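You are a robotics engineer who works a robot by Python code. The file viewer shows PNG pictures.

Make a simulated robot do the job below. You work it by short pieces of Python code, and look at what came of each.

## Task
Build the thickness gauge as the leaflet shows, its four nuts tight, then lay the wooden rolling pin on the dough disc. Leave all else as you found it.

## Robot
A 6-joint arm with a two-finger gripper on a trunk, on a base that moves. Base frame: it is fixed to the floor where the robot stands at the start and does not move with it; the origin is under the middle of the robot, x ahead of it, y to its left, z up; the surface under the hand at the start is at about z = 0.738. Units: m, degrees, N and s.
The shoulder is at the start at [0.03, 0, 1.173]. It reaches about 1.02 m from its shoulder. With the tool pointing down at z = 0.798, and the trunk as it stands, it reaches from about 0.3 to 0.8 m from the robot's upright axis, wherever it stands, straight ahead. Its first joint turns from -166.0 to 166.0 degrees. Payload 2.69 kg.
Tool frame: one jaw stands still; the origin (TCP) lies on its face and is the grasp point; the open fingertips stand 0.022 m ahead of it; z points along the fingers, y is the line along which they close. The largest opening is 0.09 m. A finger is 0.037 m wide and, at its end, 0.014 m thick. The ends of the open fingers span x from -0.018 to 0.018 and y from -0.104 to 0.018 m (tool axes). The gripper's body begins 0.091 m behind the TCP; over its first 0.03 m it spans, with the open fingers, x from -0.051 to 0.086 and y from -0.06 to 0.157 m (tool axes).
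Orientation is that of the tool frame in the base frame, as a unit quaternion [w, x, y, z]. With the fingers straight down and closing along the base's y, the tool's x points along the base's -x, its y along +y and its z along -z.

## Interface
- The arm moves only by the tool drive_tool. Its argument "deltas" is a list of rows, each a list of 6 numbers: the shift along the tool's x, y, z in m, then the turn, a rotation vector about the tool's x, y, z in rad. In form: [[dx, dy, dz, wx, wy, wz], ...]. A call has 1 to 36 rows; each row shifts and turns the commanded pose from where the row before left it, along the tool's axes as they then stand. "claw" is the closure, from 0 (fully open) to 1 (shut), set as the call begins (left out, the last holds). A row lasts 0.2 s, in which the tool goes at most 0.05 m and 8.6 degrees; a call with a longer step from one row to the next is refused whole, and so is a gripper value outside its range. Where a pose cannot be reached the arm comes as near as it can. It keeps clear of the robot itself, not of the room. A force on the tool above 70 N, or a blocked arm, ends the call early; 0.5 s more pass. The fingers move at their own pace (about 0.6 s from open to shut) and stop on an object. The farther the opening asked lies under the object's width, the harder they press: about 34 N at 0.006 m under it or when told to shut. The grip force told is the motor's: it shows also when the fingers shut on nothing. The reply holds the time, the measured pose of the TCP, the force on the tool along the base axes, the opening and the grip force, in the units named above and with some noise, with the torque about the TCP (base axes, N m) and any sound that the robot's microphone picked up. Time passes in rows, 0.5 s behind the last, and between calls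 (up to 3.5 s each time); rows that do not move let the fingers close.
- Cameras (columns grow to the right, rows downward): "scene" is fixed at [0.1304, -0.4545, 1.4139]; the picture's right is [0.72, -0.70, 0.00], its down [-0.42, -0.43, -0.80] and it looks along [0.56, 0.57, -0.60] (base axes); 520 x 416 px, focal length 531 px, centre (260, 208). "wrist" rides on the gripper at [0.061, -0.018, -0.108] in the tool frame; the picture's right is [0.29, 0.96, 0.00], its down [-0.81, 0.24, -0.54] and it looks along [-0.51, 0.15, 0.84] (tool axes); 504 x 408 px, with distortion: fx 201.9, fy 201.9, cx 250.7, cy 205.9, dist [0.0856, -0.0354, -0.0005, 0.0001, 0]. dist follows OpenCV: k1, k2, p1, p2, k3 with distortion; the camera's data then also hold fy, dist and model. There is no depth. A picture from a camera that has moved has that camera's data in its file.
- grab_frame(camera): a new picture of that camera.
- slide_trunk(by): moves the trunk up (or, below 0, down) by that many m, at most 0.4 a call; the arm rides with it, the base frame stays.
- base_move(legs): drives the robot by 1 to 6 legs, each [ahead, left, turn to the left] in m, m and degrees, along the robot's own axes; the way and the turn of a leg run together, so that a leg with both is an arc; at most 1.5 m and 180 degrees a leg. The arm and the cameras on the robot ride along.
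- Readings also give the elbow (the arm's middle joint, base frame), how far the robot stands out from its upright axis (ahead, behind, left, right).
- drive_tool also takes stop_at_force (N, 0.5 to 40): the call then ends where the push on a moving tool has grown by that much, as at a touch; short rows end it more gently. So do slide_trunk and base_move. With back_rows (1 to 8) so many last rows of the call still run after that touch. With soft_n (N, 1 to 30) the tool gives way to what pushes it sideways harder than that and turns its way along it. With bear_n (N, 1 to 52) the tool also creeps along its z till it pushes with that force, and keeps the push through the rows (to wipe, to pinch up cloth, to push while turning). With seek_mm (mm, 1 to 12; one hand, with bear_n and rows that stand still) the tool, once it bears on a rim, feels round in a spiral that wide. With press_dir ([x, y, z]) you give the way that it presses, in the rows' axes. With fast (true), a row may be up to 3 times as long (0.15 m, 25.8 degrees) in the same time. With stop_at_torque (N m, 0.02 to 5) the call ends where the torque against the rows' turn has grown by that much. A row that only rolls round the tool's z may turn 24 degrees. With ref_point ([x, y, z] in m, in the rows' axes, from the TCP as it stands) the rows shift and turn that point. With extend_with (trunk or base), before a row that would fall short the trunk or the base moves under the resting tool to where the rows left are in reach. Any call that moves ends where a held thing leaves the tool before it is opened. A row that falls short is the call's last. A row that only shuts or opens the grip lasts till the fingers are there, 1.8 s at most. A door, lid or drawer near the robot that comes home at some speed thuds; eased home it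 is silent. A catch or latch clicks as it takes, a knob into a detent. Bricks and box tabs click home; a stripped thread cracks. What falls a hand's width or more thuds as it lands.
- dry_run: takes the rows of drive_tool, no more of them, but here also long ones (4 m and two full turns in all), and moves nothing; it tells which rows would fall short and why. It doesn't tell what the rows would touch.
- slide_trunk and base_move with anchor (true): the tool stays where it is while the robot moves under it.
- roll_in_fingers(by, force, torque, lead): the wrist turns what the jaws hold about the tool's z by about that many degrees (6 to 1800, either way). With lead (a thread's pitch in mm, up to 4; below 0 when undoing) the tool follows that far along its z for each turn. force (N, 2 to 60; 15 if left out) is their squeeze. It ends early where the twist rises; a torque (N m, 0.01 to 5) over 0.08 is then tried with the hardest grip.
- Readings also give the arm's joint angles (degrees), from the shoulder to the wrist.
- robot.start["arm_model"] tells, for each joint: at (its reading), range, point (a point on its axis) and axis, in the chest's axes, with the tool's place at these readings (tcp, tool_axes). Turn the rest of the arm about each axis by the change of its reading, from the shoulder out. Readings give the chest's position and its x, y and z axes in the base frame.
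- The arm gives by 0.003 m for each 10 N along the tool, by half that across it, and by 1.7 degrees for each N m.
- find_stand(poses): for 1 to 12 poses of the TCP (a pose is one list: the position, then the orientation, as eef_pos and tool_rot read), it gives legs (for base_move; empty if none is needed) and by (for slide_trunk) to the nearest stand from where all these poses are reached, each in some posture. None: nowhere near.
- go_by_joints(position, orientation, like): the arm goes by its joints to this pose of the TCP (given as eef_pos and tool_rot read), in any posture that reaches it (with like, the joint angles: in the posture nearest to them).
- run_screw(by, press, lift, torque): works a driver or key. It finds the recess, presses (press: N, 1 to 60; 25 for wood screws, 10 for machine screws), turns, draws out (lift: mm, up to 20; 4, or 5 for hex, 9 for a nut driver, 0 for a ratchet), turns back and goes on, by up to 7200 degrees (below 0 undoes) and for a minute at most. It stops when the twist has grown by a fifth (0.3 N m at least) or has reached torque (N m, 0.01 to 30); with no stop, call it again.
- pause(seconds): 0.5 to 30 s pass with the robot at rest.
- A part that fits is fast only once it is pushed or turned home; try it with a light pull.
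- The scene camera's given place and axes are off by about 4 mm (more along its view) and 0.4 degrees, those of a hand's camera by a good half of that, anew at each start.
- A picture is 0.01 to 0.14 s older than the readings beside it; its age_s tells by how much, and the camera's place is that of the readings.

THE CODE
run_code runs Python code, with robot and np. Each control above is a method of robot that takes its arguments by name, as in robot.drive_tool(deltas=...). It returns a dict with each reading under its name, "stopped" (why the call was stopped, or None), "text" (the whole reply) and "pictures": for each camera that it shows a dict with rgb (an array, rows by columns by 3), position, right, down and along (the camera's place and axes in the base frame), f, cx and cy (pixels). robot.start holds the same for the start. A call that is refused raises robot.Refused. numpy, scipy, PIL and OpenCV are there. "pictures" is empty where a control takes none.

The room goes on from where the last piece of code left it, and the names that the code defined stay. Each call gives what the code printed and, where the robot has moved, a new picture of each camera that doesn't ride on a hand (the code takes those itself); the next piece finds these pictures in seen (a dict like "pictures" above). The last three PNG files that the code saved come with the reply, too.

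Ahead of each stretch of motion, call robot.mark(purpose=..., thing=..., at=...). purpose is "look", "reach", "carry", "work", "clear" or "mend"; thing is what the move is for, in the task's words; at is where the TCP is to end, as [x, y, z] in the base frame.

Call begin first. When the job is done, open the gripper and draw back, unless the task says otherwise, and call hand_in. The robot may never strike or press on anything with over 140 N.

Request:
begin()

```text
The code runs in /workdir/runs/start0.
clock: 0.0
eef_pos: [0.5297, -0.0245, 0.8956]
tool_rot: [-0.001, 0.0, 1.0, -0.001]
wrist_force: [-0.2, -0.2, 0.2]
torque: [-0.01, -0.01, -0.02]
gripper_width: 0.0902
finger_force: 0.1
joint angles: [2.7, 40.9, 0.0, 112.7, 0.0, 26.3, -2.7]
elbow: [0.324, -0.0145, 1.455]
trunk travel left (down, up): [-0.242, 0.298]
robot x, y, heading: [0.0003, 0.001, -0.2]
stands out: [0.595, 0.27, 0.27, 0.27]
chest position: [0.0037, -0.0006, 1.172]
chest axes: [[1.0, 0.0, -0.0032], [0.0, 1.0, 0.0001], [0.0032, -0.0001, 1.0]]
at 0 s; pictures: scene
```

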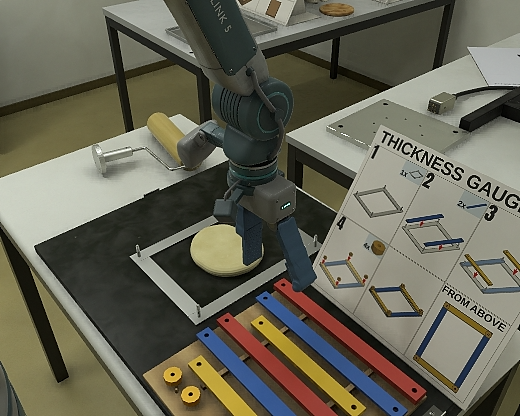

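```python
from PIL import Image
import cv2
print(robot.start.keys())
print(robot.start['arm_model'])
s=robot.grab_frame(camera='scene'); w=robot.grab_frame(camera='wrist')
print(s.keys(), s['pictures']['scene'].keys())
S=s['pictures']['scene']; W=w['pictures']['wrist']
print({k:v for k,v in S.items() if k!='rgb'});print({k:v for k,v in W.items() if k!='rgb'})
def sv(a,name,box=None,k=3):
    im=Image.fromarray(np.asarray(a).astype(np.uint8))
    if box: im=im.crop(box)
    im=im.resize((int(im.width*k),int(im.height*k)),Image.BICUBIC); im.save(name)
sv(S['rgb'],'s.png'); sv(W['rgb'],'w.png'); sv(S['rgb'],'l.png',(300,110,520,416),5)
```

```text
dict_keys(['stopped', 'text', 'clock', 'eef_pos', 'tool_rot', 'wrist_force', 'torque', 'gripper_width', 'finger_force', 'joint angles', 'elbow', 'trunk travel left (down, up)', 'robot x, y, heading', 'stands out', 'chest position', 'chest axes', 'pictures', 'arm_model'])
{'at': [2.73, 40.93, 0.0, 112.68, 0.0, 26.26, -2.74], 'range': [[-164.0, 164.0], [-84.0, 118.0], [0.0, 0.0], [2.0, 147.0], [-164.0, 164.0], [-115.0, 115.0], [-172.0, 172.0]], 'point': [[0.0267, 0.0001, -0.1724], [0.0262, 0.0002, 0.0008], [0.1055, -0.0036, 0.0929], [0.3205, -0.0139, 0.2822], [0.4094, -0.0181, 0.1928], [0.5232, -0.0236, -0.0349], [0.5235, -0.0236, -0.1049]], 'axis': [[0.0032, -0.0001, -1.0], [0.0477, 0.9989, 0.0], [0.0, 0.0, 0.0], [0.0477, 0.9989, 0.0], [0.4468, -0.0213, -0.8944], [0.0477, 0.9989, 0.0], [0.0054, -0.0002, -1.0]], 'slides': [False, False, False, False, False, False, False], 'tcp': [0.5245, -0.0236, -0.2729], 'tool_axes': [[-1.0, -0.0001, -0.0054], [-0.0001, 1.0, -0.0002], [0.0054, -0.0002, -1.0]]}
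dict_keys(['stopped', 'text', 'taken', 'pictures']) dict_keys(['position', 'right', 'down', 'along', 'f', 'cx', 'cy', 'age_s', 'rgb'])
{'position': array([ 0.1304, -0.4545,  1.4139]), 'right': array([ 0.7175, -0.6966,  0.    ]), 'down': array([-0.4177, -0.4303, -0.8002]), 'along': array([ 0.5574,  0.5741, -0.5997]), 'f': 531.3, 'cx': 260.0, 'cy': 208.0, 'age_s': 0.047}
{'position': array([ 0.4699, -0.042 ,  1.0031]), 'right': array([-2.893e-01,  9.573e-01, -2.000e-04]), 'down': array([0.809 , 0.2445, 0.5345]), 'along': array([ 0.5117,  0.1544, -0.8452]), 'f': 201.9, 'cx': 250.7, 'cy': 205.9, 'fy': 201.9, 'dist': array([ 0.0856, -0.0354, -0.0005,  0.0001,  0.    ]), 'model': 'radial', 'age_s': 0.039}
at 0 s; pictures: s.png, w.png, l.png
```

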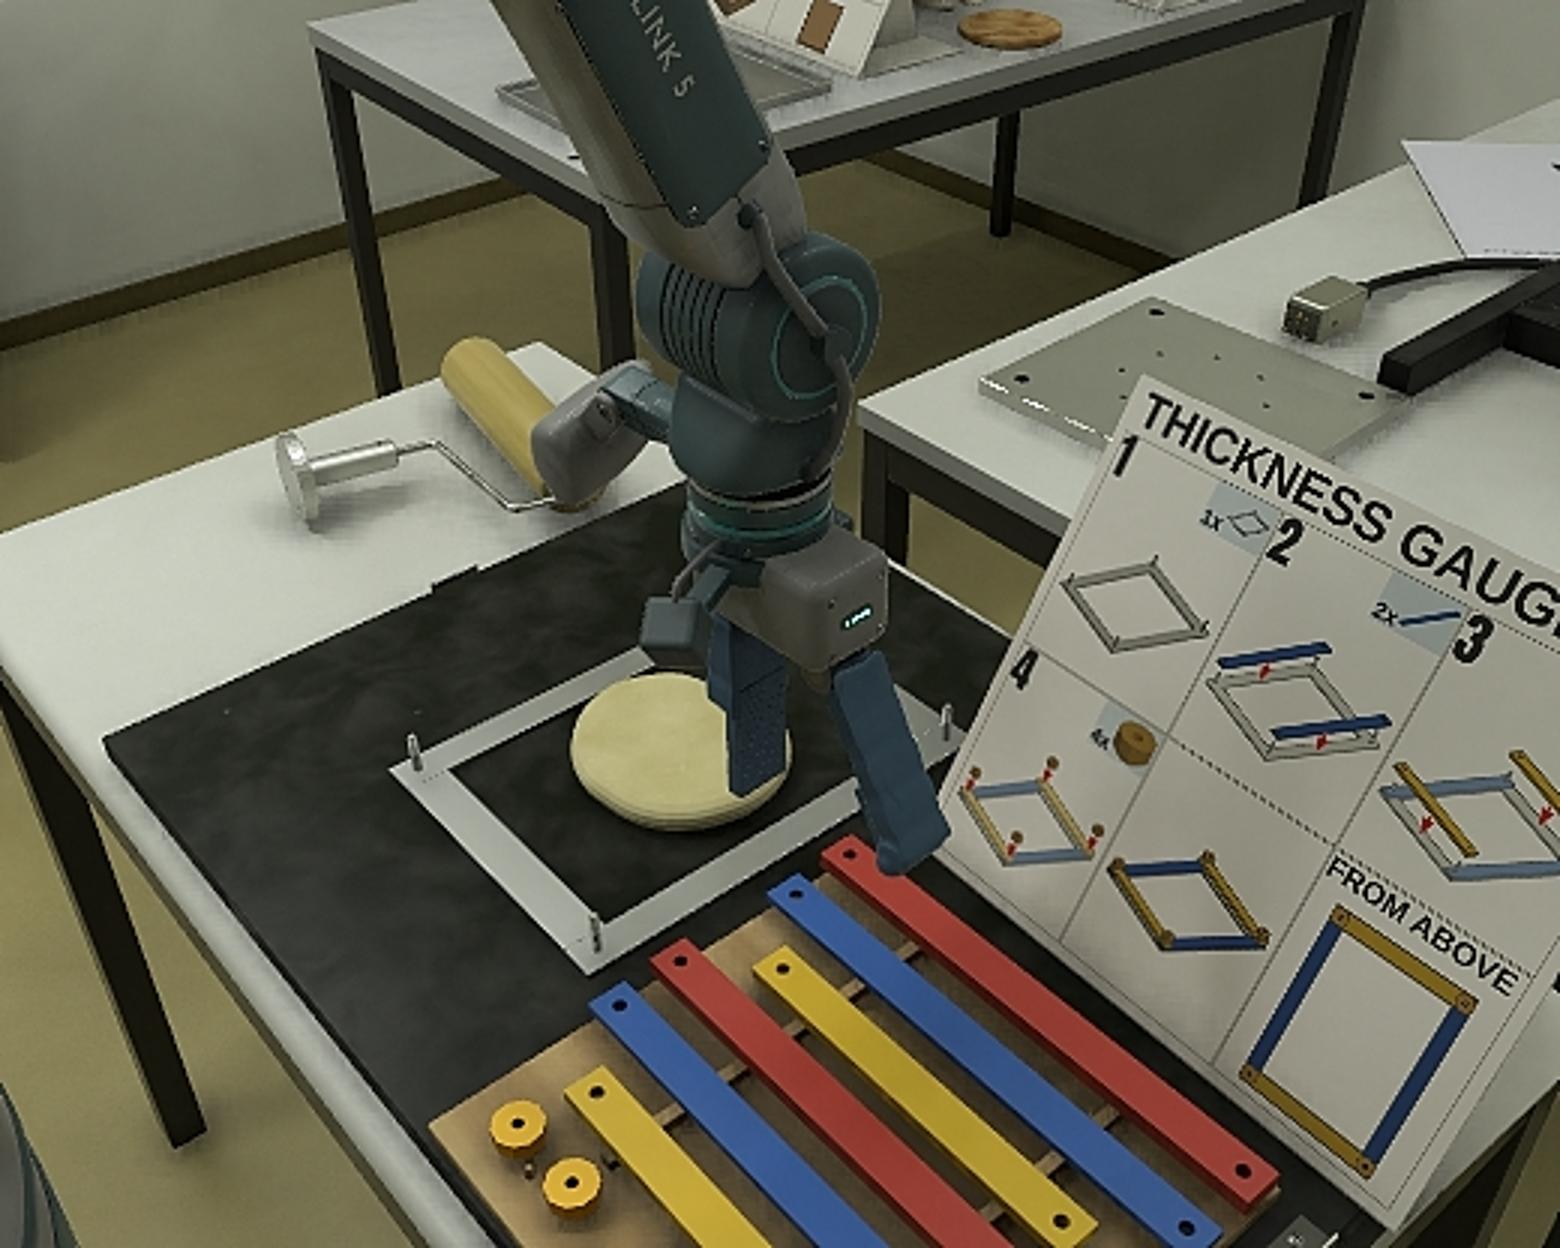

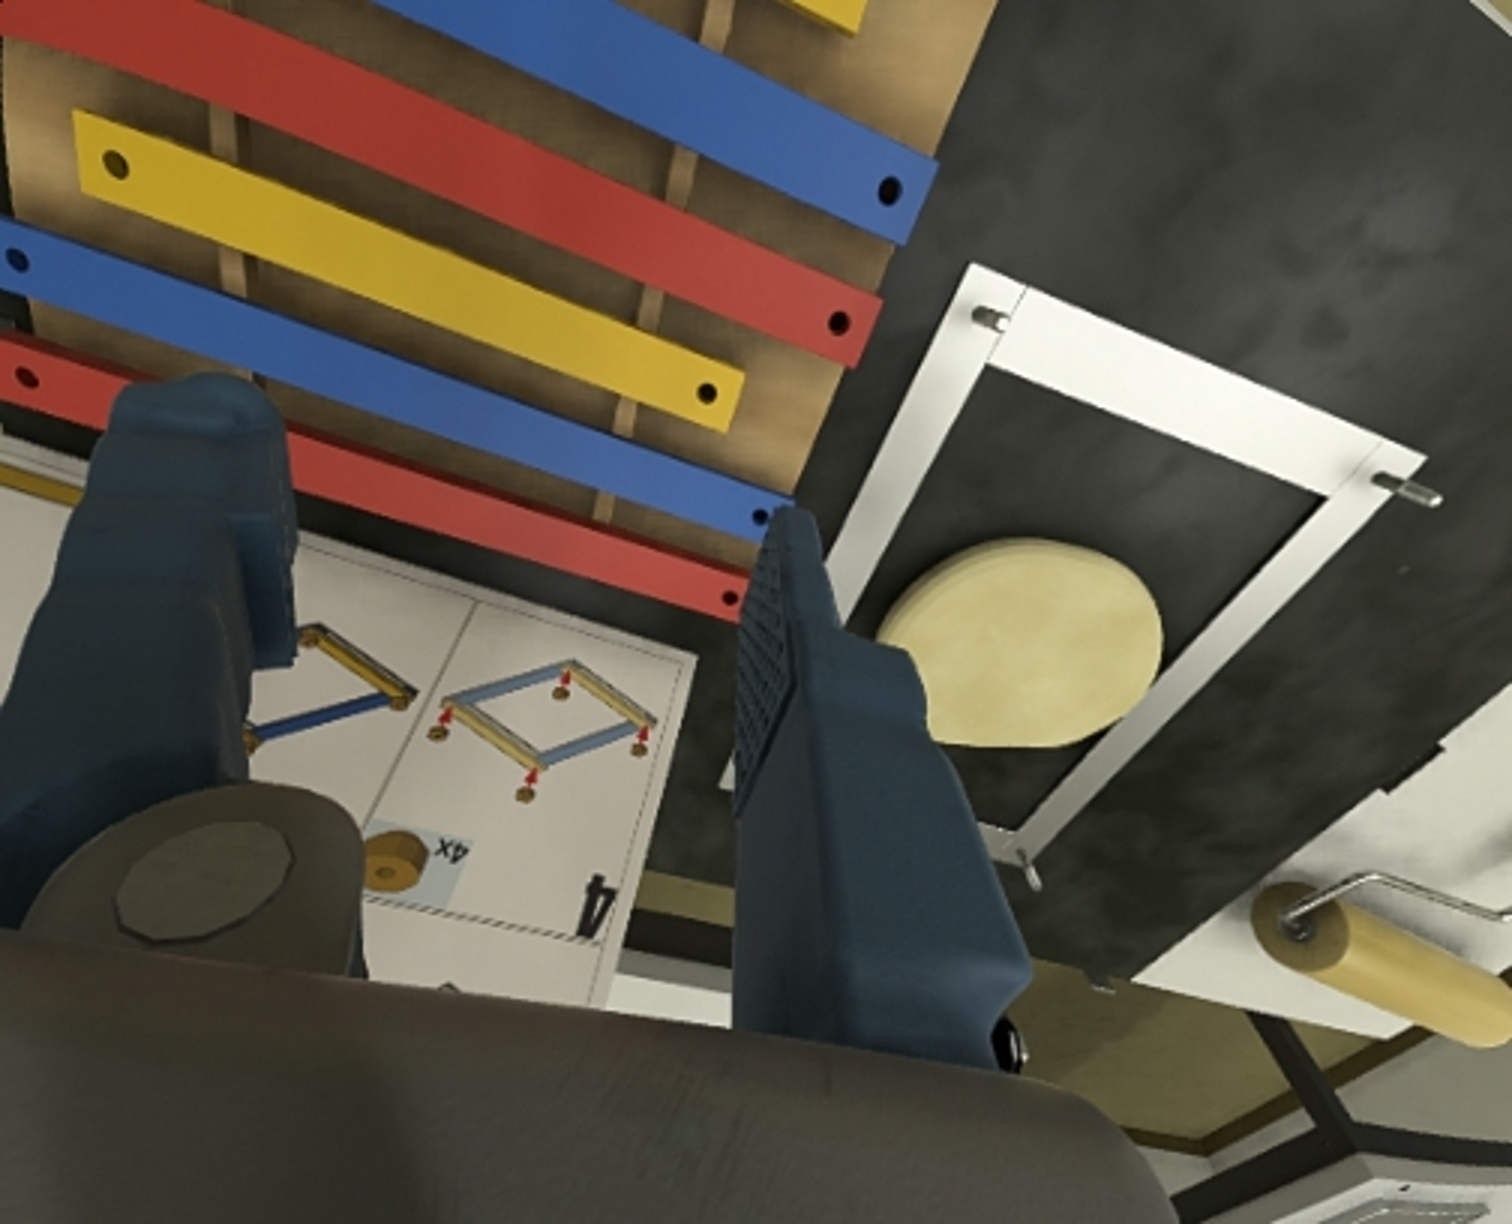

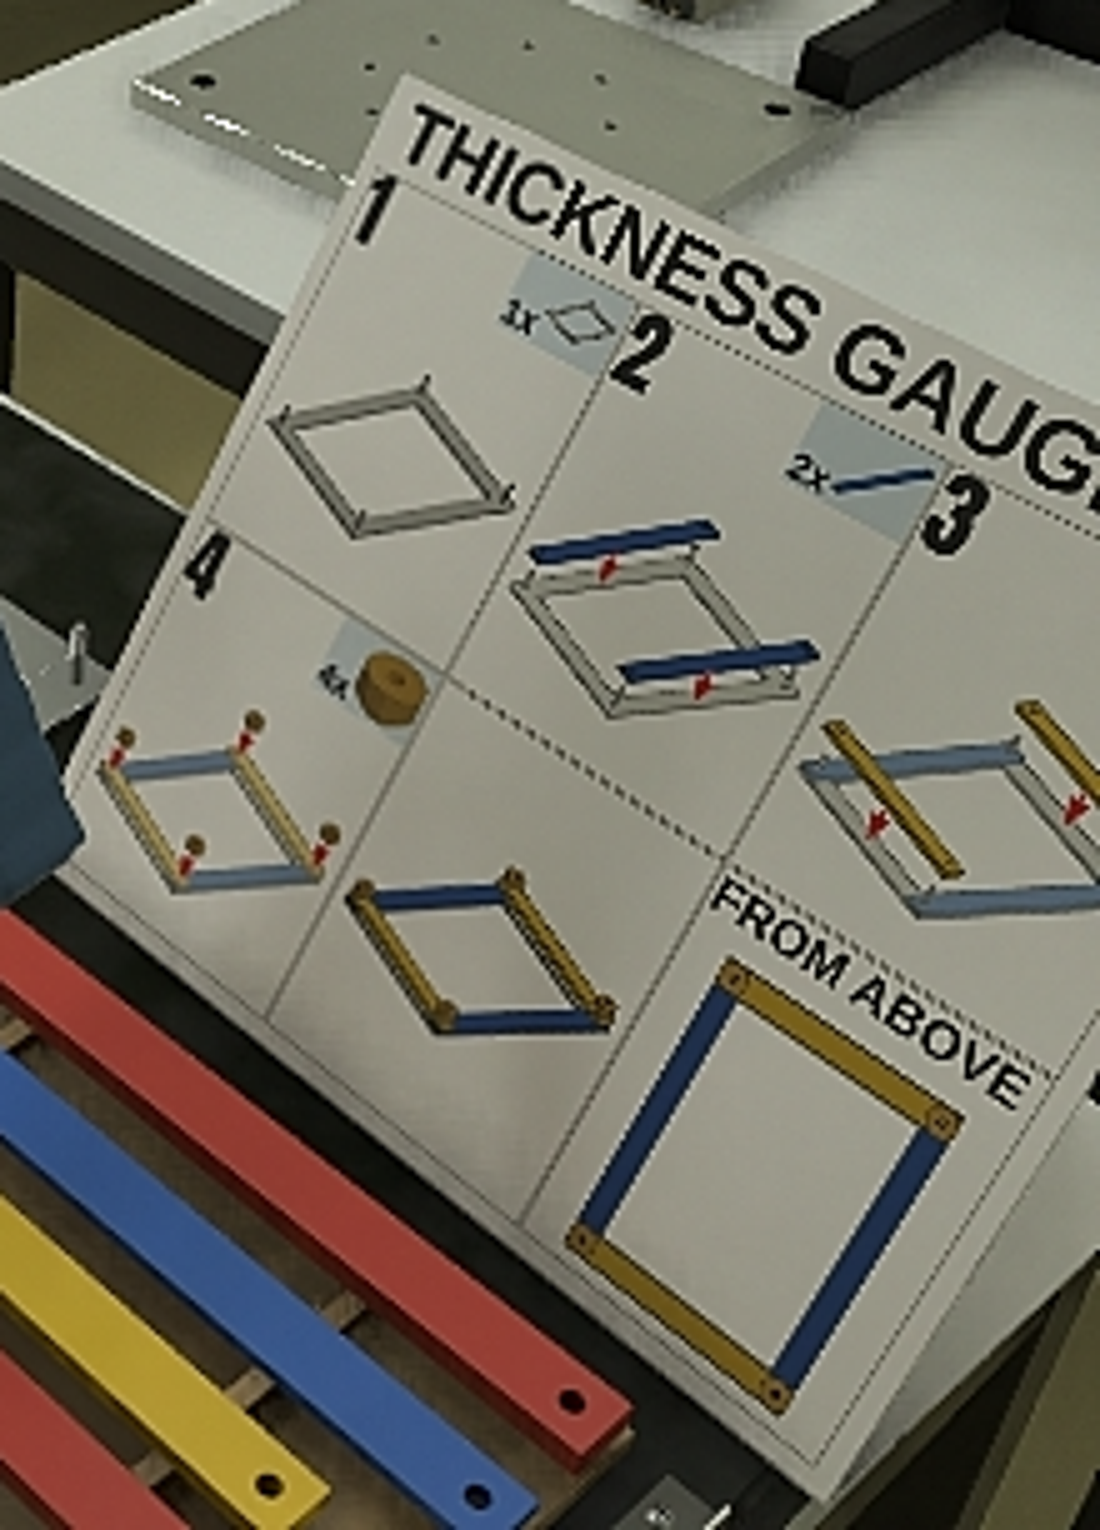

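```python
from scipy.spatial.transform import Rotation as Rot
np.set_printoptions(precision=4,suppress=True,linewidth=150)
def camR(C):
    R=np.array([C['right'],C['down'],C['along']],float).T
    U,_,V=np.linalg.svd(R); return U@V
def Kd(C):
    return np.array([[C['f'],0,C['cx']],[0,C.get('fy',C['f']),C['cy']],[0,0,1.]]), np.array(C.get('dist',np.zeros(5)),float)
def ray(C,u,v):
    K,d=Kd(C)
    p=cv2.undistortPointsIter(np.array([[[u,v]]],float),K,d,None,None,(3,100,1e-10))[0,0]
    r=camR(C)@np.array([p[0],p[1],1.]); return r/np.linalg.norm(r)
def onz(C,u,v,z):
    r=ray(C,u,v); p=np.array(C['position']); return p+r*(z-p[2])/r[2]
def proj(C,P):
    K,d=Kd(C); P=np.atleast_2d(np.array(P,float))
    X=(P-np.array(C['position']))@camR(C)
    return cv2.projectPoints(X,np.zeros(3),np.zeros(3),K,d)[0].reshape(-1,2)
def tri(obs):
    A=np.zeros((3,3));b=np.zeros(3)
    for C,u,v in obs:
        r=ray(C,u,v);M=np.eye(3)-np.outer(r,r);A+=M;b+=M@np.array(C['position'])
    P=np.linalg.solve(A,b)
    return P,[np.round(proj(C,P)[0]-[u,v],1) for C,u,v in obs]
def d3(p,k=3): return ((p[0]+.5)/k-.5,(p[1]+.5)/k-.5)
pairs={'b1':((620,1005),(889,190)),'r1':((680,961),(839,322)),'y2a':((783,969),(707,392)),'y2b':((1062,1221),(116,163)),
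'b2a':((796,894),(760,516)),'b2b':((1186,1227),(17,260)),'r2a':((849,854),(730,597)),'r2b':((1243,1170),(27,377)),
'sNR':((597,950),(980,314)),'sNRt':((594,916),(1003,323)),'sNL':((417,768),(1378,480)),'sNLt':((412,738),(1436,499)),
'cNR':((589,974),(973,263)),'cNL':((388,770),(1427,457))}
for k,(a,b) in pairs.items(): print(k,*tri([(S,*d3(a)),(W,*d3(b))]))
for z in (0.738,0.745):
  print(z,'FR',onz(S,*d3((946,737)),z),'FL',onz(W,*d3((1022,850)),z))
S0,W0=S,W
print(robot.start['text'])
```

```text
b1 [ 0.4497 -0.0034  0.7575] [array([-0.8, -0.1]), array([-1.3,  0.7])]
r1 [ 0.4891 -0.0057  0.7617] [array([-0.9, -0. ]), array([-1.2,  0.8])]
y2a [ 0.527  -0.0449  0.7565] [array([-1.2,  0.4]), array([-1.2,  1.2])]
y2b [ 0.516  -0.2413  0.7546] [array([-0.8,  0.5]), array([-0.7,  1.2])]
b2a [ 0.5707 -0.01    0.7549] [array([-1.3,  0.6]), array([-1.2,  1.3])]
b2b [ 0.556  -0.2824  0.7525] [array([-0.5,  0.5]), array([-0.4,  0.8])]
r2a [ 0.6126 -0.0114  0.7576] [array([-1. ,  0.8]), array([-0.8,  1.4])]
r2b [ 0.5971 -0.2852  0.757 ] [array([-0.6,  0.7]), array([-0.5,  1.1])]
sNR [0.4734 0.0476 0.7403] [array([-1. , -0.3]), array([-1.6,  0.6])]
sNRt [0.4733 0.0468 0.7683] [array([-1. , -0.3]), array([-1.7,  0.6])]
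sNL [0.4837 0.2346 0.7477] [array([0., 0.]), array([0., 0.])]
sNLt [0.482  0.2307 0.7758] [array([-0., -0.]), array([-0., -0.])]
cNR [0.4594 0.037  0.7405] [array([-1. , -0.3]), array([-1.6,  0.7])]
cNL [0.4702 0.2466 0.7468] [array([-0., -0.]), array([-0., -0.])]
0.738 FR [0.7511 0.0316 0.738 ] FL [0.7524 0.2292 0.738 ]
0.745 FR [0.7446 0.0266 0.745 ] FL [0.7449 0.222  0.745 ]
clock: 0.0
eef_pos: [0.5297, -0.0245, 0.8956]
tool_rot: [-0.001, 0.0, 1.0, -0.001]
wrist_force: [-0.2, -0.2, 0.2]
torque: [-0.01, -0.01, -0.02]
gripper_width: 0.0902
finger_force: 0.1
joint angles: [2.7, 40.9, 0.0, 112.7, 0.0, 26.3, -2.7]
elbow: [0.324, -0.0145, 1.455]
trunk travel left (down, up): [-0.242, 0.298]
robot x, y, heading: [0.0003, 0.001, -0.2]
stands out: [0.595, 0.27, 0.27, 0.27]
chest position: [0.0037, -0.0006, 1.172]
chest axes: [[1.0, 0.0, -0.0032], [0.0, 1.0, 0.0001], [0.0032, -0.0001, 1.0]]
at 0 s; pictures: none, as the robot has not moved
```

```python
def grab(cam,n=8):
    fr=[robot.grab_frame(camera=cam)['pictures'][cam] for i in range(n)]
    C=dict(fr[-1]); C['rgb']=np.mean([f['rgb'].astype(float) for f in fr],0)
    for k in ('position','right','down','along'): C[k]=np.mean([f[k] for f in fr],0)
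    C['sd']=np.std([f['position'] for f in fr],0); C['noise']=np.std([f['rgb'].astype(float) for f in fr],0).mean()
    return C
S0=grab('scene');W0=grab('wrist')
print(W0['position'],W0['sd'],W0['noise'],S0['noise'])
sv(S0['rgb'],'a.png',(130,290,290,416),9)
sv(S0['rgb'],'b.png',(200,170,340,310),9)
sv(W0['rgb'],'c.png',(200,30,360,230),7)
```

```text
[ 0.4699 -0.042   1.0031] [0. 0. 0.] 3.833482364193082 0.6942566073141301
at 0 s; pictures: a.png, b.png, c.png
```

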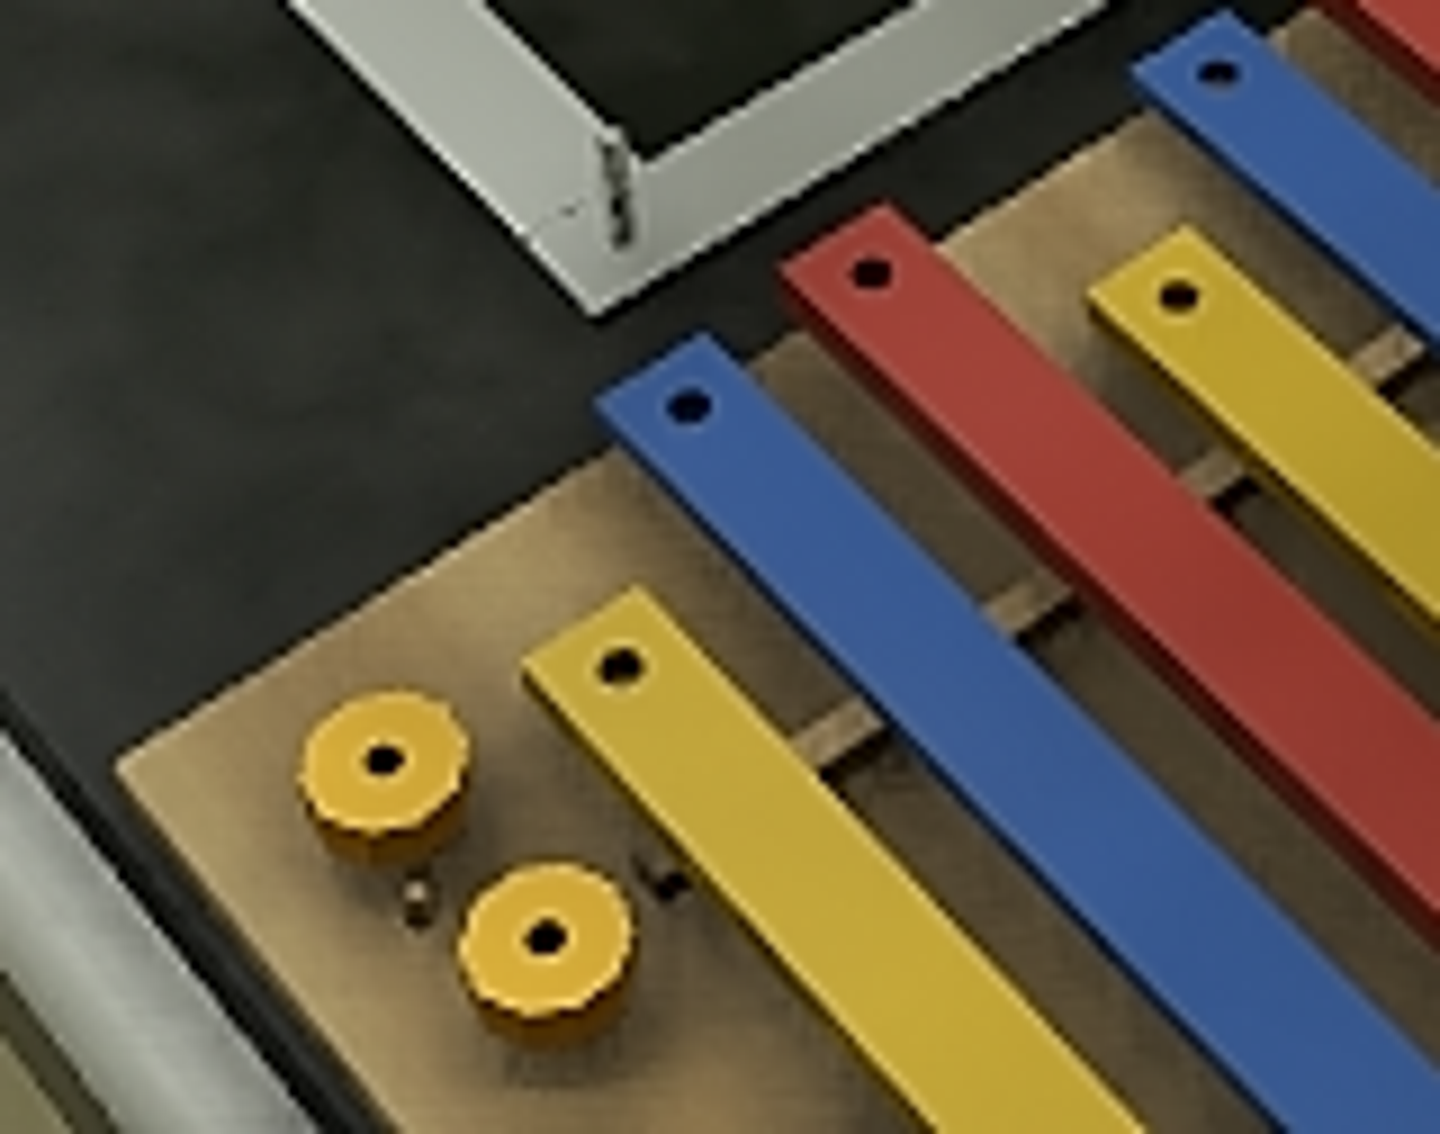

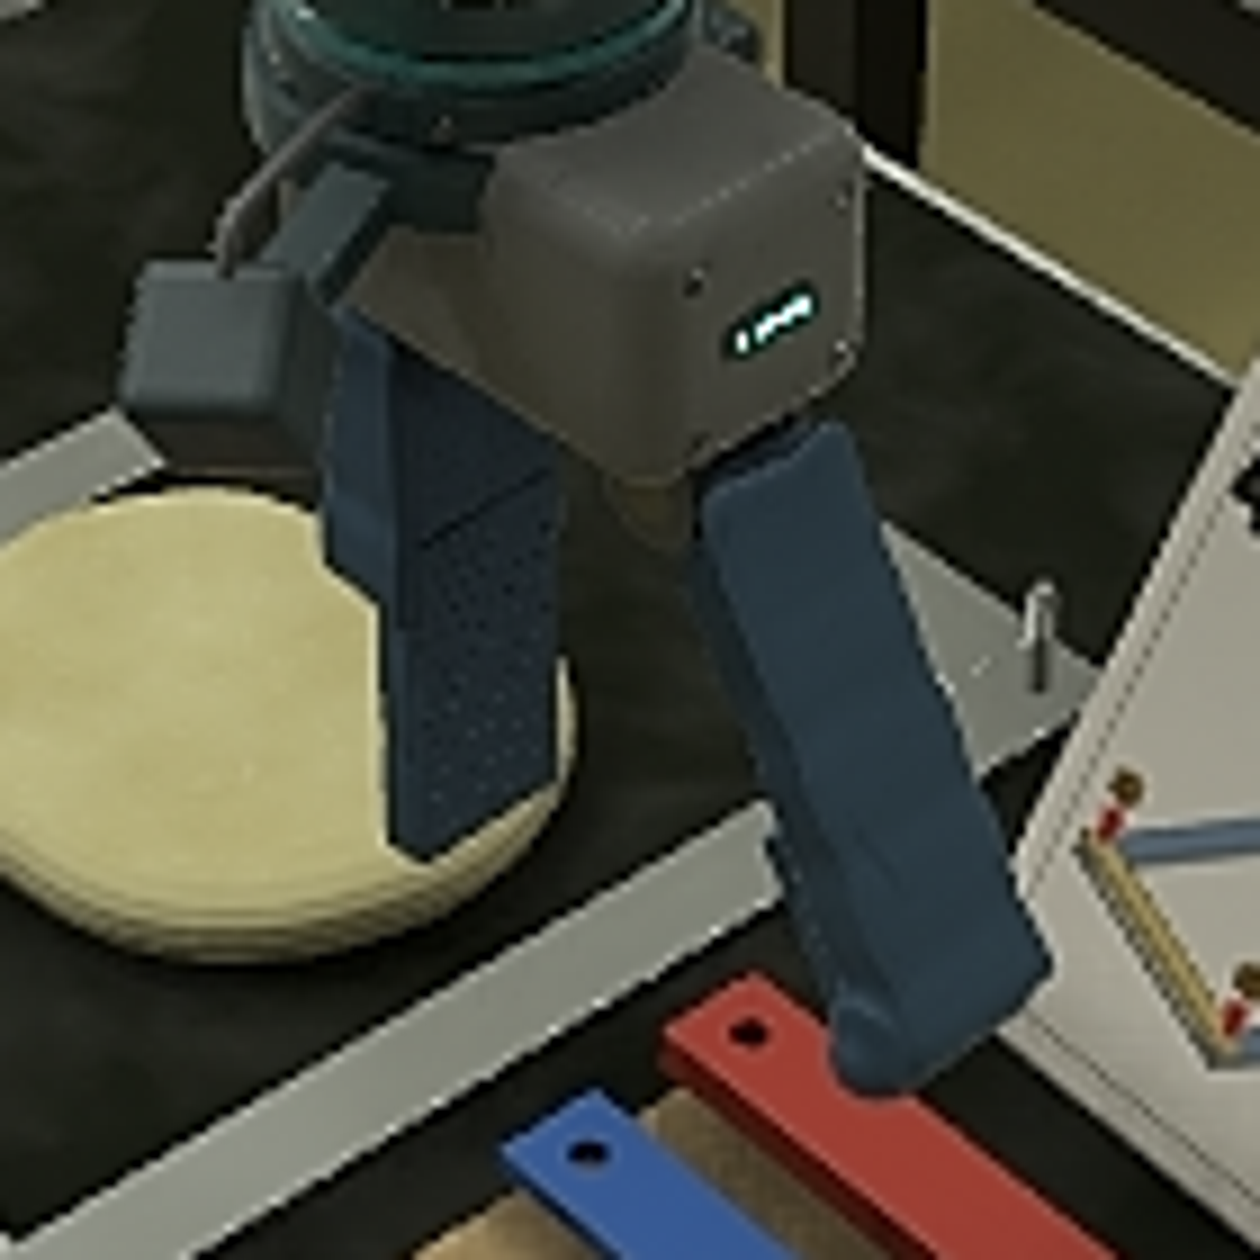

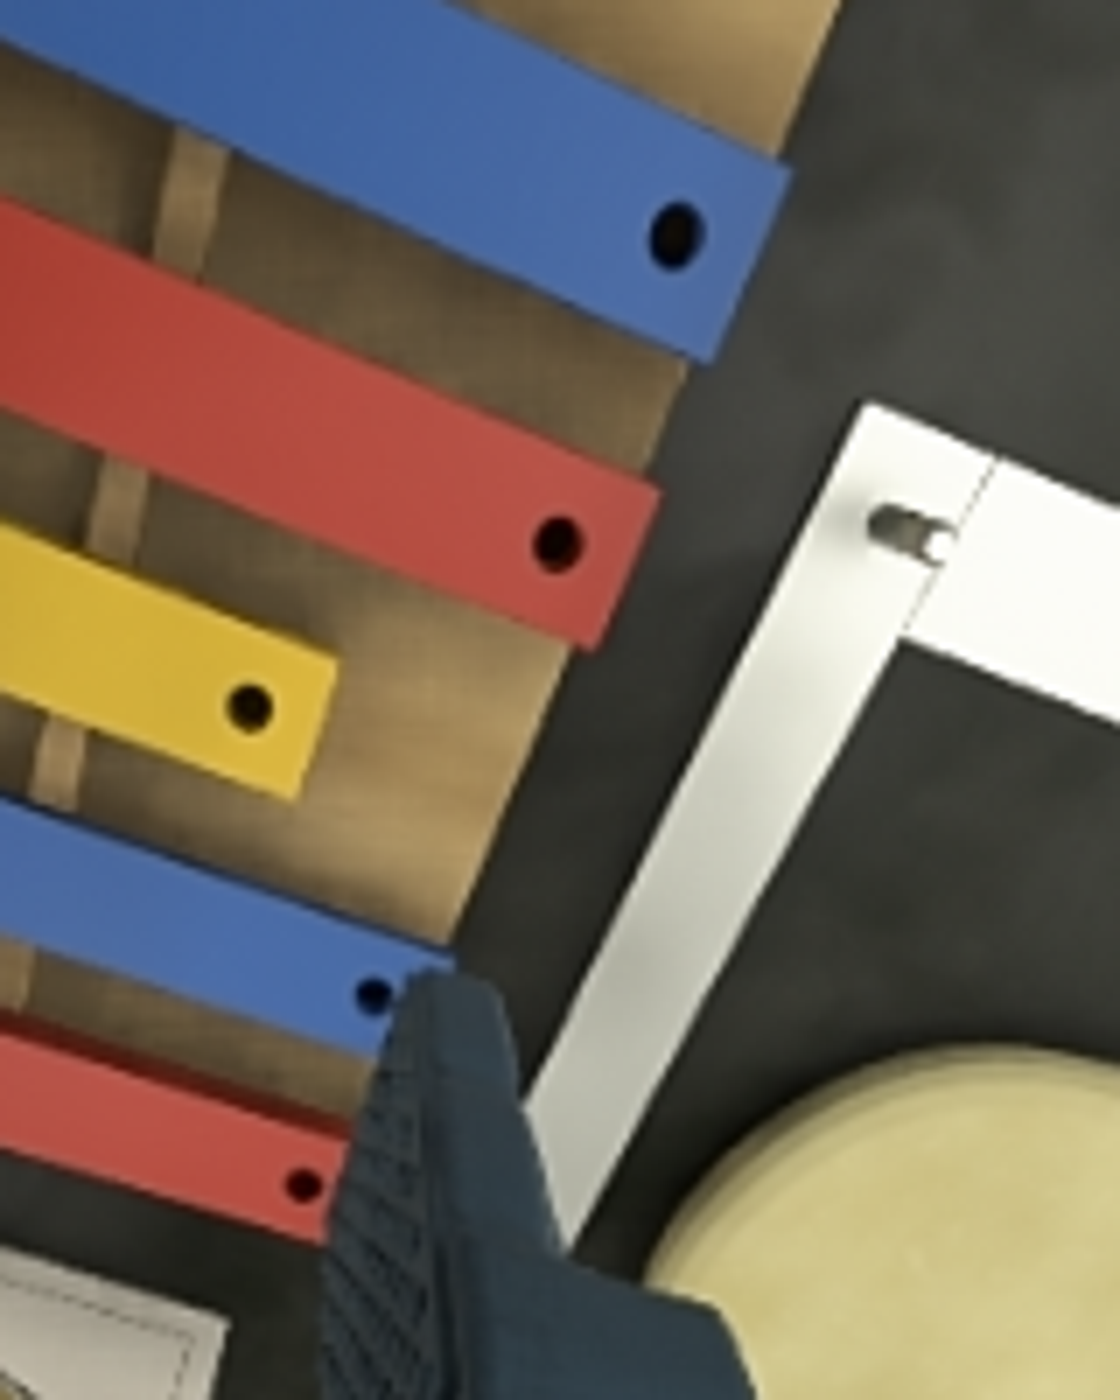

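```python
def cz(p,o,k): return (o[0]+(p[0]+.5)/k-.5,o[1]+(p[1]+.5)/k-.5)
def q2R(q): return Rot.from_quat([q[1],q[2],q[3],q[0]]).as_matrix()
p0=np.array(robot.start['eef_pos']);R0=q2R(robot.start['tool_rot'])
print(robot.start['tool_rot'],p0)
print('cam in tool',R0.T@(W0['position']-p0)); print(R0.T@camR(W0))
for n,a,b in [('tip face',(425,862),(425,972)),('tip outer',(390,845),(495,985)),('step in',(378,605),(565,1255)),('step out',(325,562),(715,1305))]:
    P,e=tri([(S0,*cz(a,(200,170),9)),(W0,*cz(b,(200,30),7))]);print(n,R0.T@(P-p0),e)
for n,a,b in [('b1c1',(592,402),(793,172)),('b1c2',(703,330),(712,366)),('r1c1',(778,268),(662,490)),('r1c2',(886,200),(594,652)),('y2c1',(1087,292),(338,660)),('y2c2',(1188,225),(295,802)),('rail',(1025,605),(190,205))]:
    P,e=tri([(S0,*cz(a,(130,290),9)),(W0,*cz(b,(200,30),7))]);print(n,P,e)
# leaflet
for n,a,b in [('n1',(974,773),(639,749)),('n2',(1053,763),(525,795)),('n3',(1016,836),(561,693)),('n4',(1098,830),(438,733)),('nut',(1137,738),(385,873))]:
    print(n,*tri([(S0,*d3(a)),(W0,*d3(b))]))
print('BL',onz(W0,*d3((697,655)),.74),'BR',onz(S0,*d3((1393,1230)),.74))
for z in (.9,.95,1.0): print('TL',onz(S0,*d3((1143,376)),z))
for a in [(383,760),(545,937),(300,770),(470,755)]: print('nut',onz(S0,*cz(a,(130,290),9),.756))
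print('y1',onz(S0,*cz((620,666),(130,290),9),.7565))
print('dough',onz(S0,*d3((681,742)),.76),onz(S0,*d3((571,745)),.755),onz(S0,*d3((792,755)),.755))
print('roller',tri([(S0,*d3((575,490))),(W0,*d3((1298,925)))]),onz(S0,*d3((472,365)),.76),onz(S0,*d3((295,478)),.77))
```

```text
[-0.001, 0.0, 1.0, -0.001] [ 0.5297 -0.0245  0.8956]
cam in tool [ 0.06   -0.0177 -0.1073]
[[ 0.2892 -0.8079 -0.5134]
 [ 0.9573  0.2435  0.1561]
 [-0.0011 -0.5366  0.8438]]
tip face [0.0083 0.0037 0.0268] [array([-1.2,  0.5]), array([-2.,  2.])]
tip outer [0.0092 0.011  0.027 ] [array([-1.1,  0.3]), array([-1.8,  1.7])]
step in [ 0.01    0.0116 -0.0244] [array([-1.2,  0.7]), array([-2.3,  3.2])]
step out [ 0.013   0.0204 -0.0303] [array([-1. ,  0.5]), array([-2.4,  2.5])]
b1c1 [0.4387 0.0096 0.7564] [array([-0.5, -0.1]), array([-0.9,  0.4])]
b1c2 [0.462  0.008  0.7576] [array([-0.7, -0.1]), array([-1.1,  0.6])]
r1c1 [0.4783 0.0065 0.7621] [array([-0.8, -0.1]), array([-1.1,  0.6])]
r1c2 [0.5019 0.0051 0.7625] [array([-1.,  0.]), array([-1.4,  0.9])]
y2c1 [ 0.5157 -0.033   0.7576] [array([-1.1,  0.2]), array([-1.2,  1.1])]
y2c2 [ 0.54   -0.0336  0.7564] [array([-1.1,  0.4]), array([-1.1,  1.2])]
rail [ 0.4664 -0.0697  0.7489] [array([-1.2,  0.2]), array([-1.5,  1.4])]
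n1 [ 0.6964 -0.0334  0.7814] [array([-0.4,  0.9]), array([-0.1,  1.2])]
n2 [ 0.7094 -0.0782  0.8101] [array([-0.3,  0.8]), array([-0.1,  1.1])]
n3 [ 0.6825 -0.077   0.7697] [array([-0.6,  1.1]), array([-0.4,  1.5])]
n4 [ 0.6954 -0.1216  0.7972] [array([-0.4,  0.9]), array([-0.3,  1.3])]
nut [ 0.7245 -0.1194  0.8459] [array([-0.1,  0.5]), array([-0.1,  0.8])]
BL [ 0.6598 -0.016   0.74  ] BR [ 0.6334 -0.3476  0.74  ]
TL [0.9809 0.0685 0.9   ]
TL [0.8982 0.0177 0.95  ]
TL [ 0.8154 -0.0332  1.    ]
nut [ 0.369  -0.0249  0.756 ]
nut [ 0.3676 -0.0689  0.756 ]
nut [ 0.3583 -0.0171  0.756 ]
nut [ 0.3797 -0.0339  0.756 ]
y1 [ 0.4079 -0.0376  0.7565]
dough [0.6088 0.1277 0.76  ] [0.5611 0.178  0.755 ] [0.6539 0.0748 0.755 ]
roller (array([0.7323, 0.3923, 0.7704]), [array([-0.9,  0.6]), array([-0.7,  1.1])]) [0.8084 0.6317 0.76  ] [0.5922 0.5571 0.77  ]
at 0 s; pictures: none, as the robot has not moved
```

```python
from scipy.spatial.transform import Slerp
RD=np.diag([-1.,1,-1])
def Ry(deg): return Rot.from_euler('z',deg,degrees=True).as_matrix()@RD
def yaw(R): return np.degrees(np.arctan2(-R[1,0],-R[0,0]))
def tilt(R): return np.degrees(Rot.from_matrix(R@Ry(yaw(R)).T).as_rotvec())[:2]
st={'p':p0.copy(),'R':R0.copy(),'r':robot.start}
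def rep(r):
    st['r']=r;R=q2R(r['tool_rot'])
    print('t',r['clock'],'p',np.array(r['eef_pos']),'yaw %.2f'%yaw(R),'tilt',tilt(R).round(2),'F',r['wrist_force'],'T',r['torque'],'w',r['gripper_width'],r['finger_force'],'stop:',r['stopped'])
    known=('clock','eef_pos','tool_rot','wrist_force','torque','gripper_width','finger_force','joint angles','elbow','trunk','robot x','stands out','chest','at ')
    for l in r['text'].split('\n'):
        if not l.startswith(known): print('   >',l)
    return r
def rows_of(poses):
    p,R=st['p'],st['R'];rows=[]
    for q,Q in poses:
        rows.append([float(x) for x in np.r_[R.T@(q-p),Rot.from_matrix(R.T@Q).as_rotvec()]]);p,R=q,Q
    return rows
def bez(P,t):
    P=[np.array(x,float) for x in P]
    while len(P)>1: P=[a*(1-t)+b*t for a,b in zip(P,P[1:])]
    return P[0]
def plan(p,R=None,via=(),v=.035,w=8.,rs=(0,1),nmin=2):
    R=st['R'] if R is None else R
    ts=np.linspace(0,1,300);pts=np.array([bez([st['p'],*via,p],t) for t in ts])
    L=np.r_[0,np.cumsum(np.linalg.norm(np.diff(pts,axis=0),axis=1))]+ts*1e-9
    rv=Rot.from_matrix(R@st['R'].T).as_rotvec()
    for n in range(nmin,37):
        vel=np.minimum(1,np.minimum(np.arange(1,n+1),np.arange(n,0,-1))/3.);s=np.cumsum(vel)/vel.sum()
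        poses=[(np.array([np.interp(x*L[-1],L,pts[:,i]) for i in range(3)]),Rot.from_rotvec(rv*np.clip((x-rs[0])/(rs[1]-rs[0]),0,1)).as_matrix()@st['R']) for x in s]
        a=np.array(rows_of(poses))
        if np.linalg.norm(a[:,:3],axis=1).max()<=v and np.degrees(np.linalg.norm(a[:,3:],axis=1).max())<=w: return poses
    raise Exception('too long')
def run(poses,**kw):
    r=robot.drive_tool(deltas=rows_of(poses),**kw);st['p'],st['R']=np.array(poses[-1][0]),poses[-1][1]
    rep(r)
    if r['stopped'] or 'bear_n' in kw or 'soft_n' in kw: sync()
    return r
def sync(): st['p']=np.array(st['r']['eef_pos']);st['R']=q2R(st['r']['tool_rot'])
def move(p,R=None,via=(),v=.035,w=8.,rs=(0,1),nmin=2,**kw): return run(plan(np.array(p,float),R,via,v,w,rs,nmin),**kw)
def mark(pu,th,at): robot.mark(purpose=pu,thing=th,at=[float(x) for x in at])
V={0:W0};SV={0:S0};W0['tp']=p0;W0['tR']=R0
def snap(show=True):
    i=max(V)+1;V[i]=grab('wrist');SV[i]=grab('scene',4);V[i]['tp']=np.array(st['r']['eef_pos']);V[i]['tR']=q2R(st['r']['tool_rot'])
    print('view',i,'cam in tool',V[i]['tR'].T@(V[i]['position']-V[i]['tp']))
    if show: sv(V[i]['rgb'],'w.png')
    return i
Rg=Ry(86.8)
tgt=np.array([.4422,-.1398,.85])+Rg[:,1]*.015
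mark('reach','first blue strip',tgt)
move(tgt,Rg,via=[[tgt[0],tgt[1],.89]],claw=1-.031/.09)
snap(); sv(SV[1]['rgb'],'s.png')
```

```text
t 4.0 p [ 0.4285 -0.1369  0.8502] yaw 86.60 tilt [ 0.24 -0.25] F [0.0, -0.4, 1.3] T [0.02, -0.01, -0.05] w 0.0313 0.1 stop: None
   > joints allow a turn about the tool's z of: [280.0, -60.0]
view 1 cam in tool [ 0.0613 -0.0183 -0.1074]
at 4 s; pictures: scene, w.png, s.png
```

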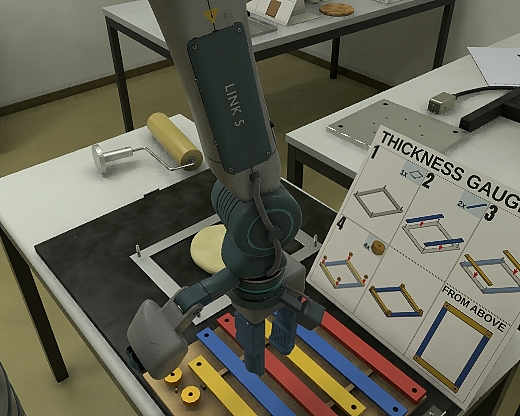

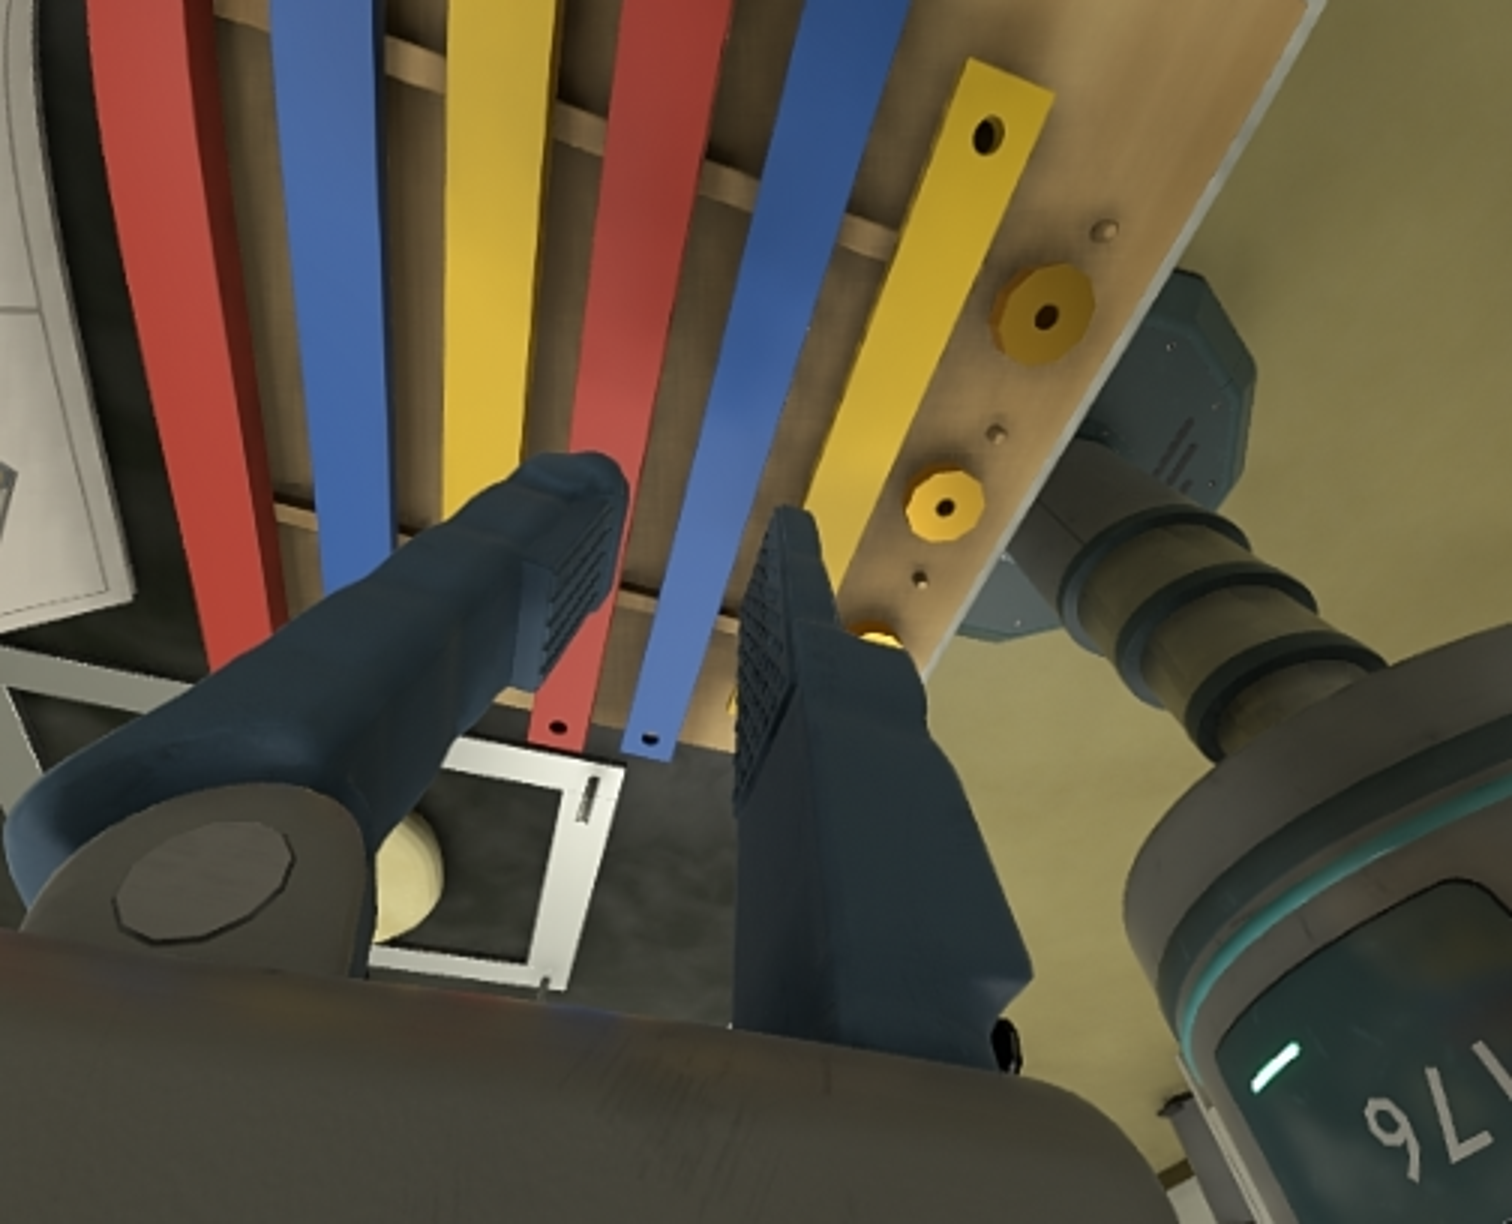

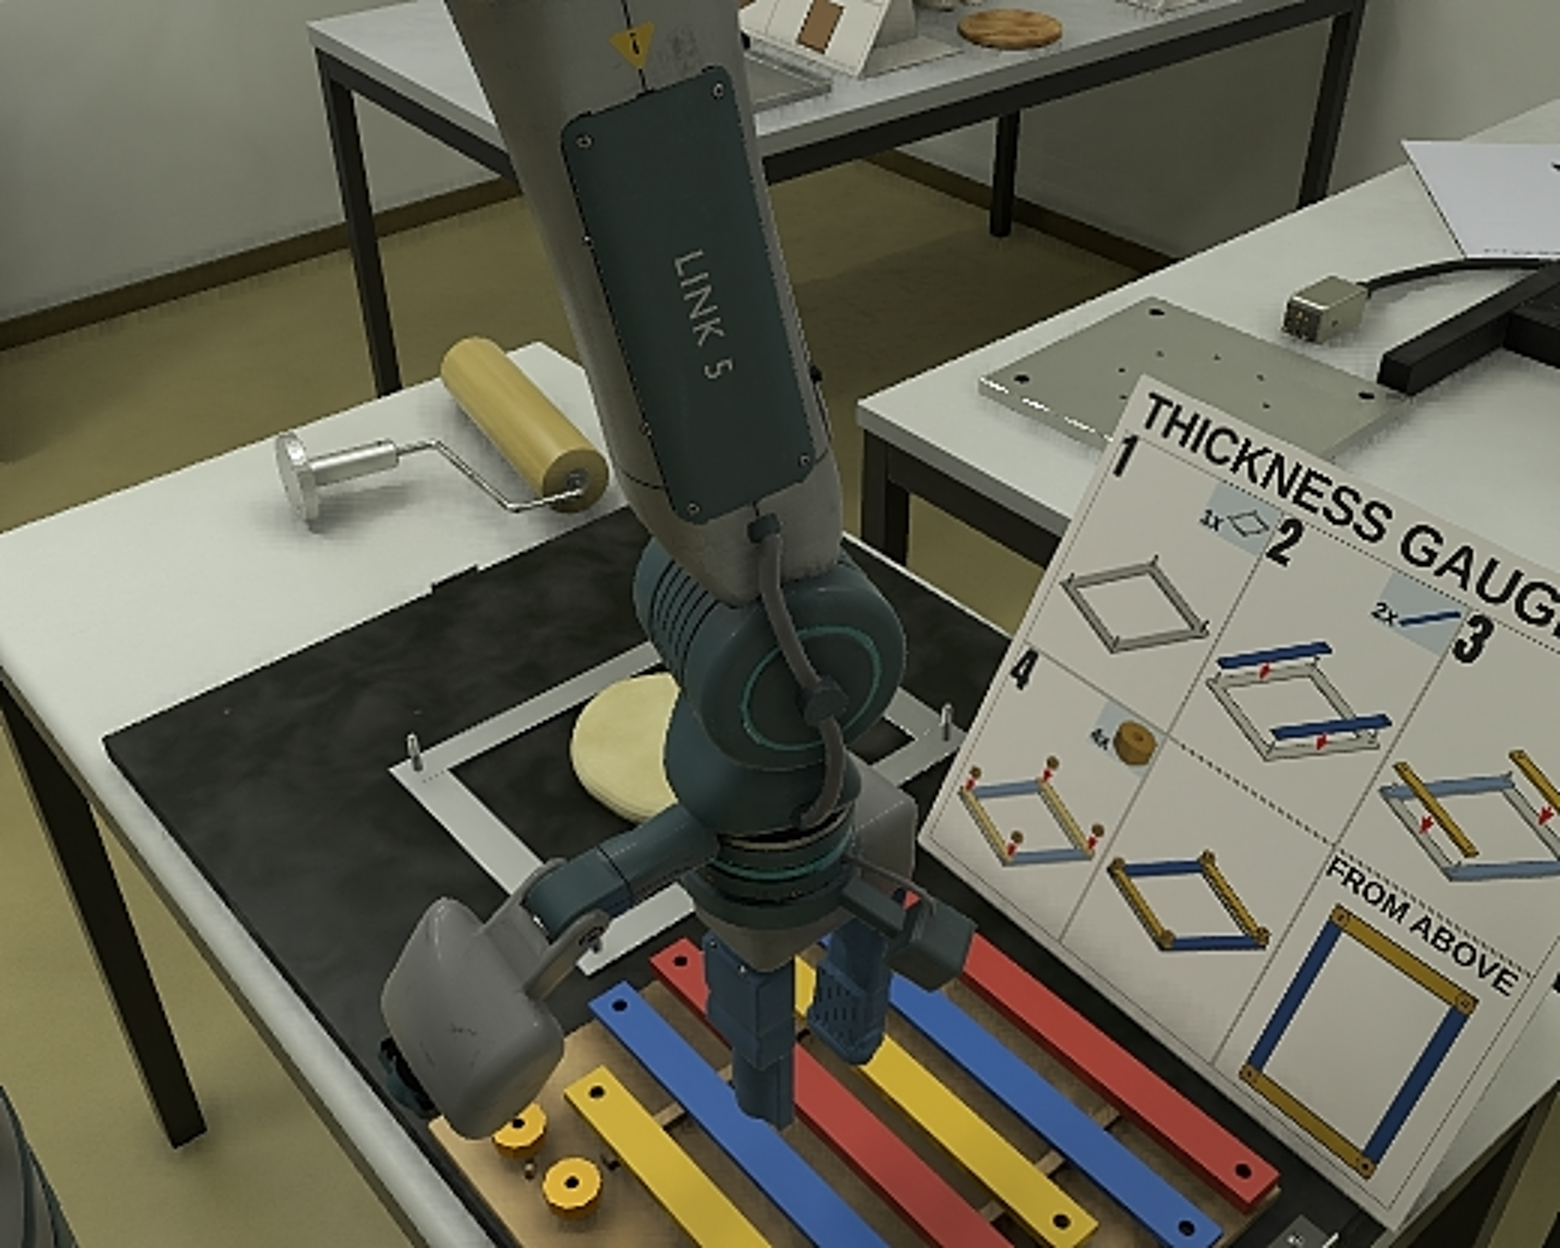

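```python
Rc0=RD.T@camR(V[0]);print(Rc0)
R1=camR(V[1])@Rc0.T;print(yaw(R1),tilt(R1)); Rex=RD@R0.T@Rg;print(yaw(Rex),tilt(Rex))
c=np.array([.061,-.018,-.108])
a=V[0]['position']-RD@c;b=V[1]['position']-R1@c;print(a,b,a+RD@R0.T@(tgt-p0))
print(st['r']['text'])
sv(SV[1]['rgb'],'a.png',(220,270,340,390),10)
sv(V[1]['rgb'],'b.png',(140,130,300,290),8)
```

```text
[[ 0.2892 -0.809  -0.5117]
 [ 0.9573  0.2446  0.1544]
 [ 0.0002 -0.5345  0.8452]]
86.60267156440833 [ 0.3559 -0.1098]
86.80011387744055 [ 0.1146 -0.1146]
[ 0.5309 -0.024   0.8951] [ 0.4286 -0.137   0.8498] [ 0.4285 -0.1384  0.8491]
clock: 4.0
eef_pos: [0.4285, -0.1369, 0.8502]
tool_rot: [0.003, -0.686, 0.728, 0.0]
wrist_force: [0.0, -0.4, 1.3]
torque: [0.02, -0.01, -0.05]
gripper_width: 0.0313
finger_force: 0.1
joint angles: [19.2, 41.9, 0.0, 126.0, 1.2, 11.9, -107.1]
elbow: [0.3152, -0.0972, 1.4495]
joints allow a turn about the tool's z of: [280.0, -60.0]
trunk travel left (down, up): [-0.242, 0.298]
robot x, y, heading: [0.0003, 0.001, -0.2]
stands out: [0.488, 0.27, 0.27, 0.27]
chest position: [0.0036, -0.0007, 1.1726]
chest axes: [[1.0, 0.0, -0.0029], [0.0, 1.0, 0.0009], [0.0029, -0.0009, 1.0]]
at 4 s; pictures: a.png, b.png
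```

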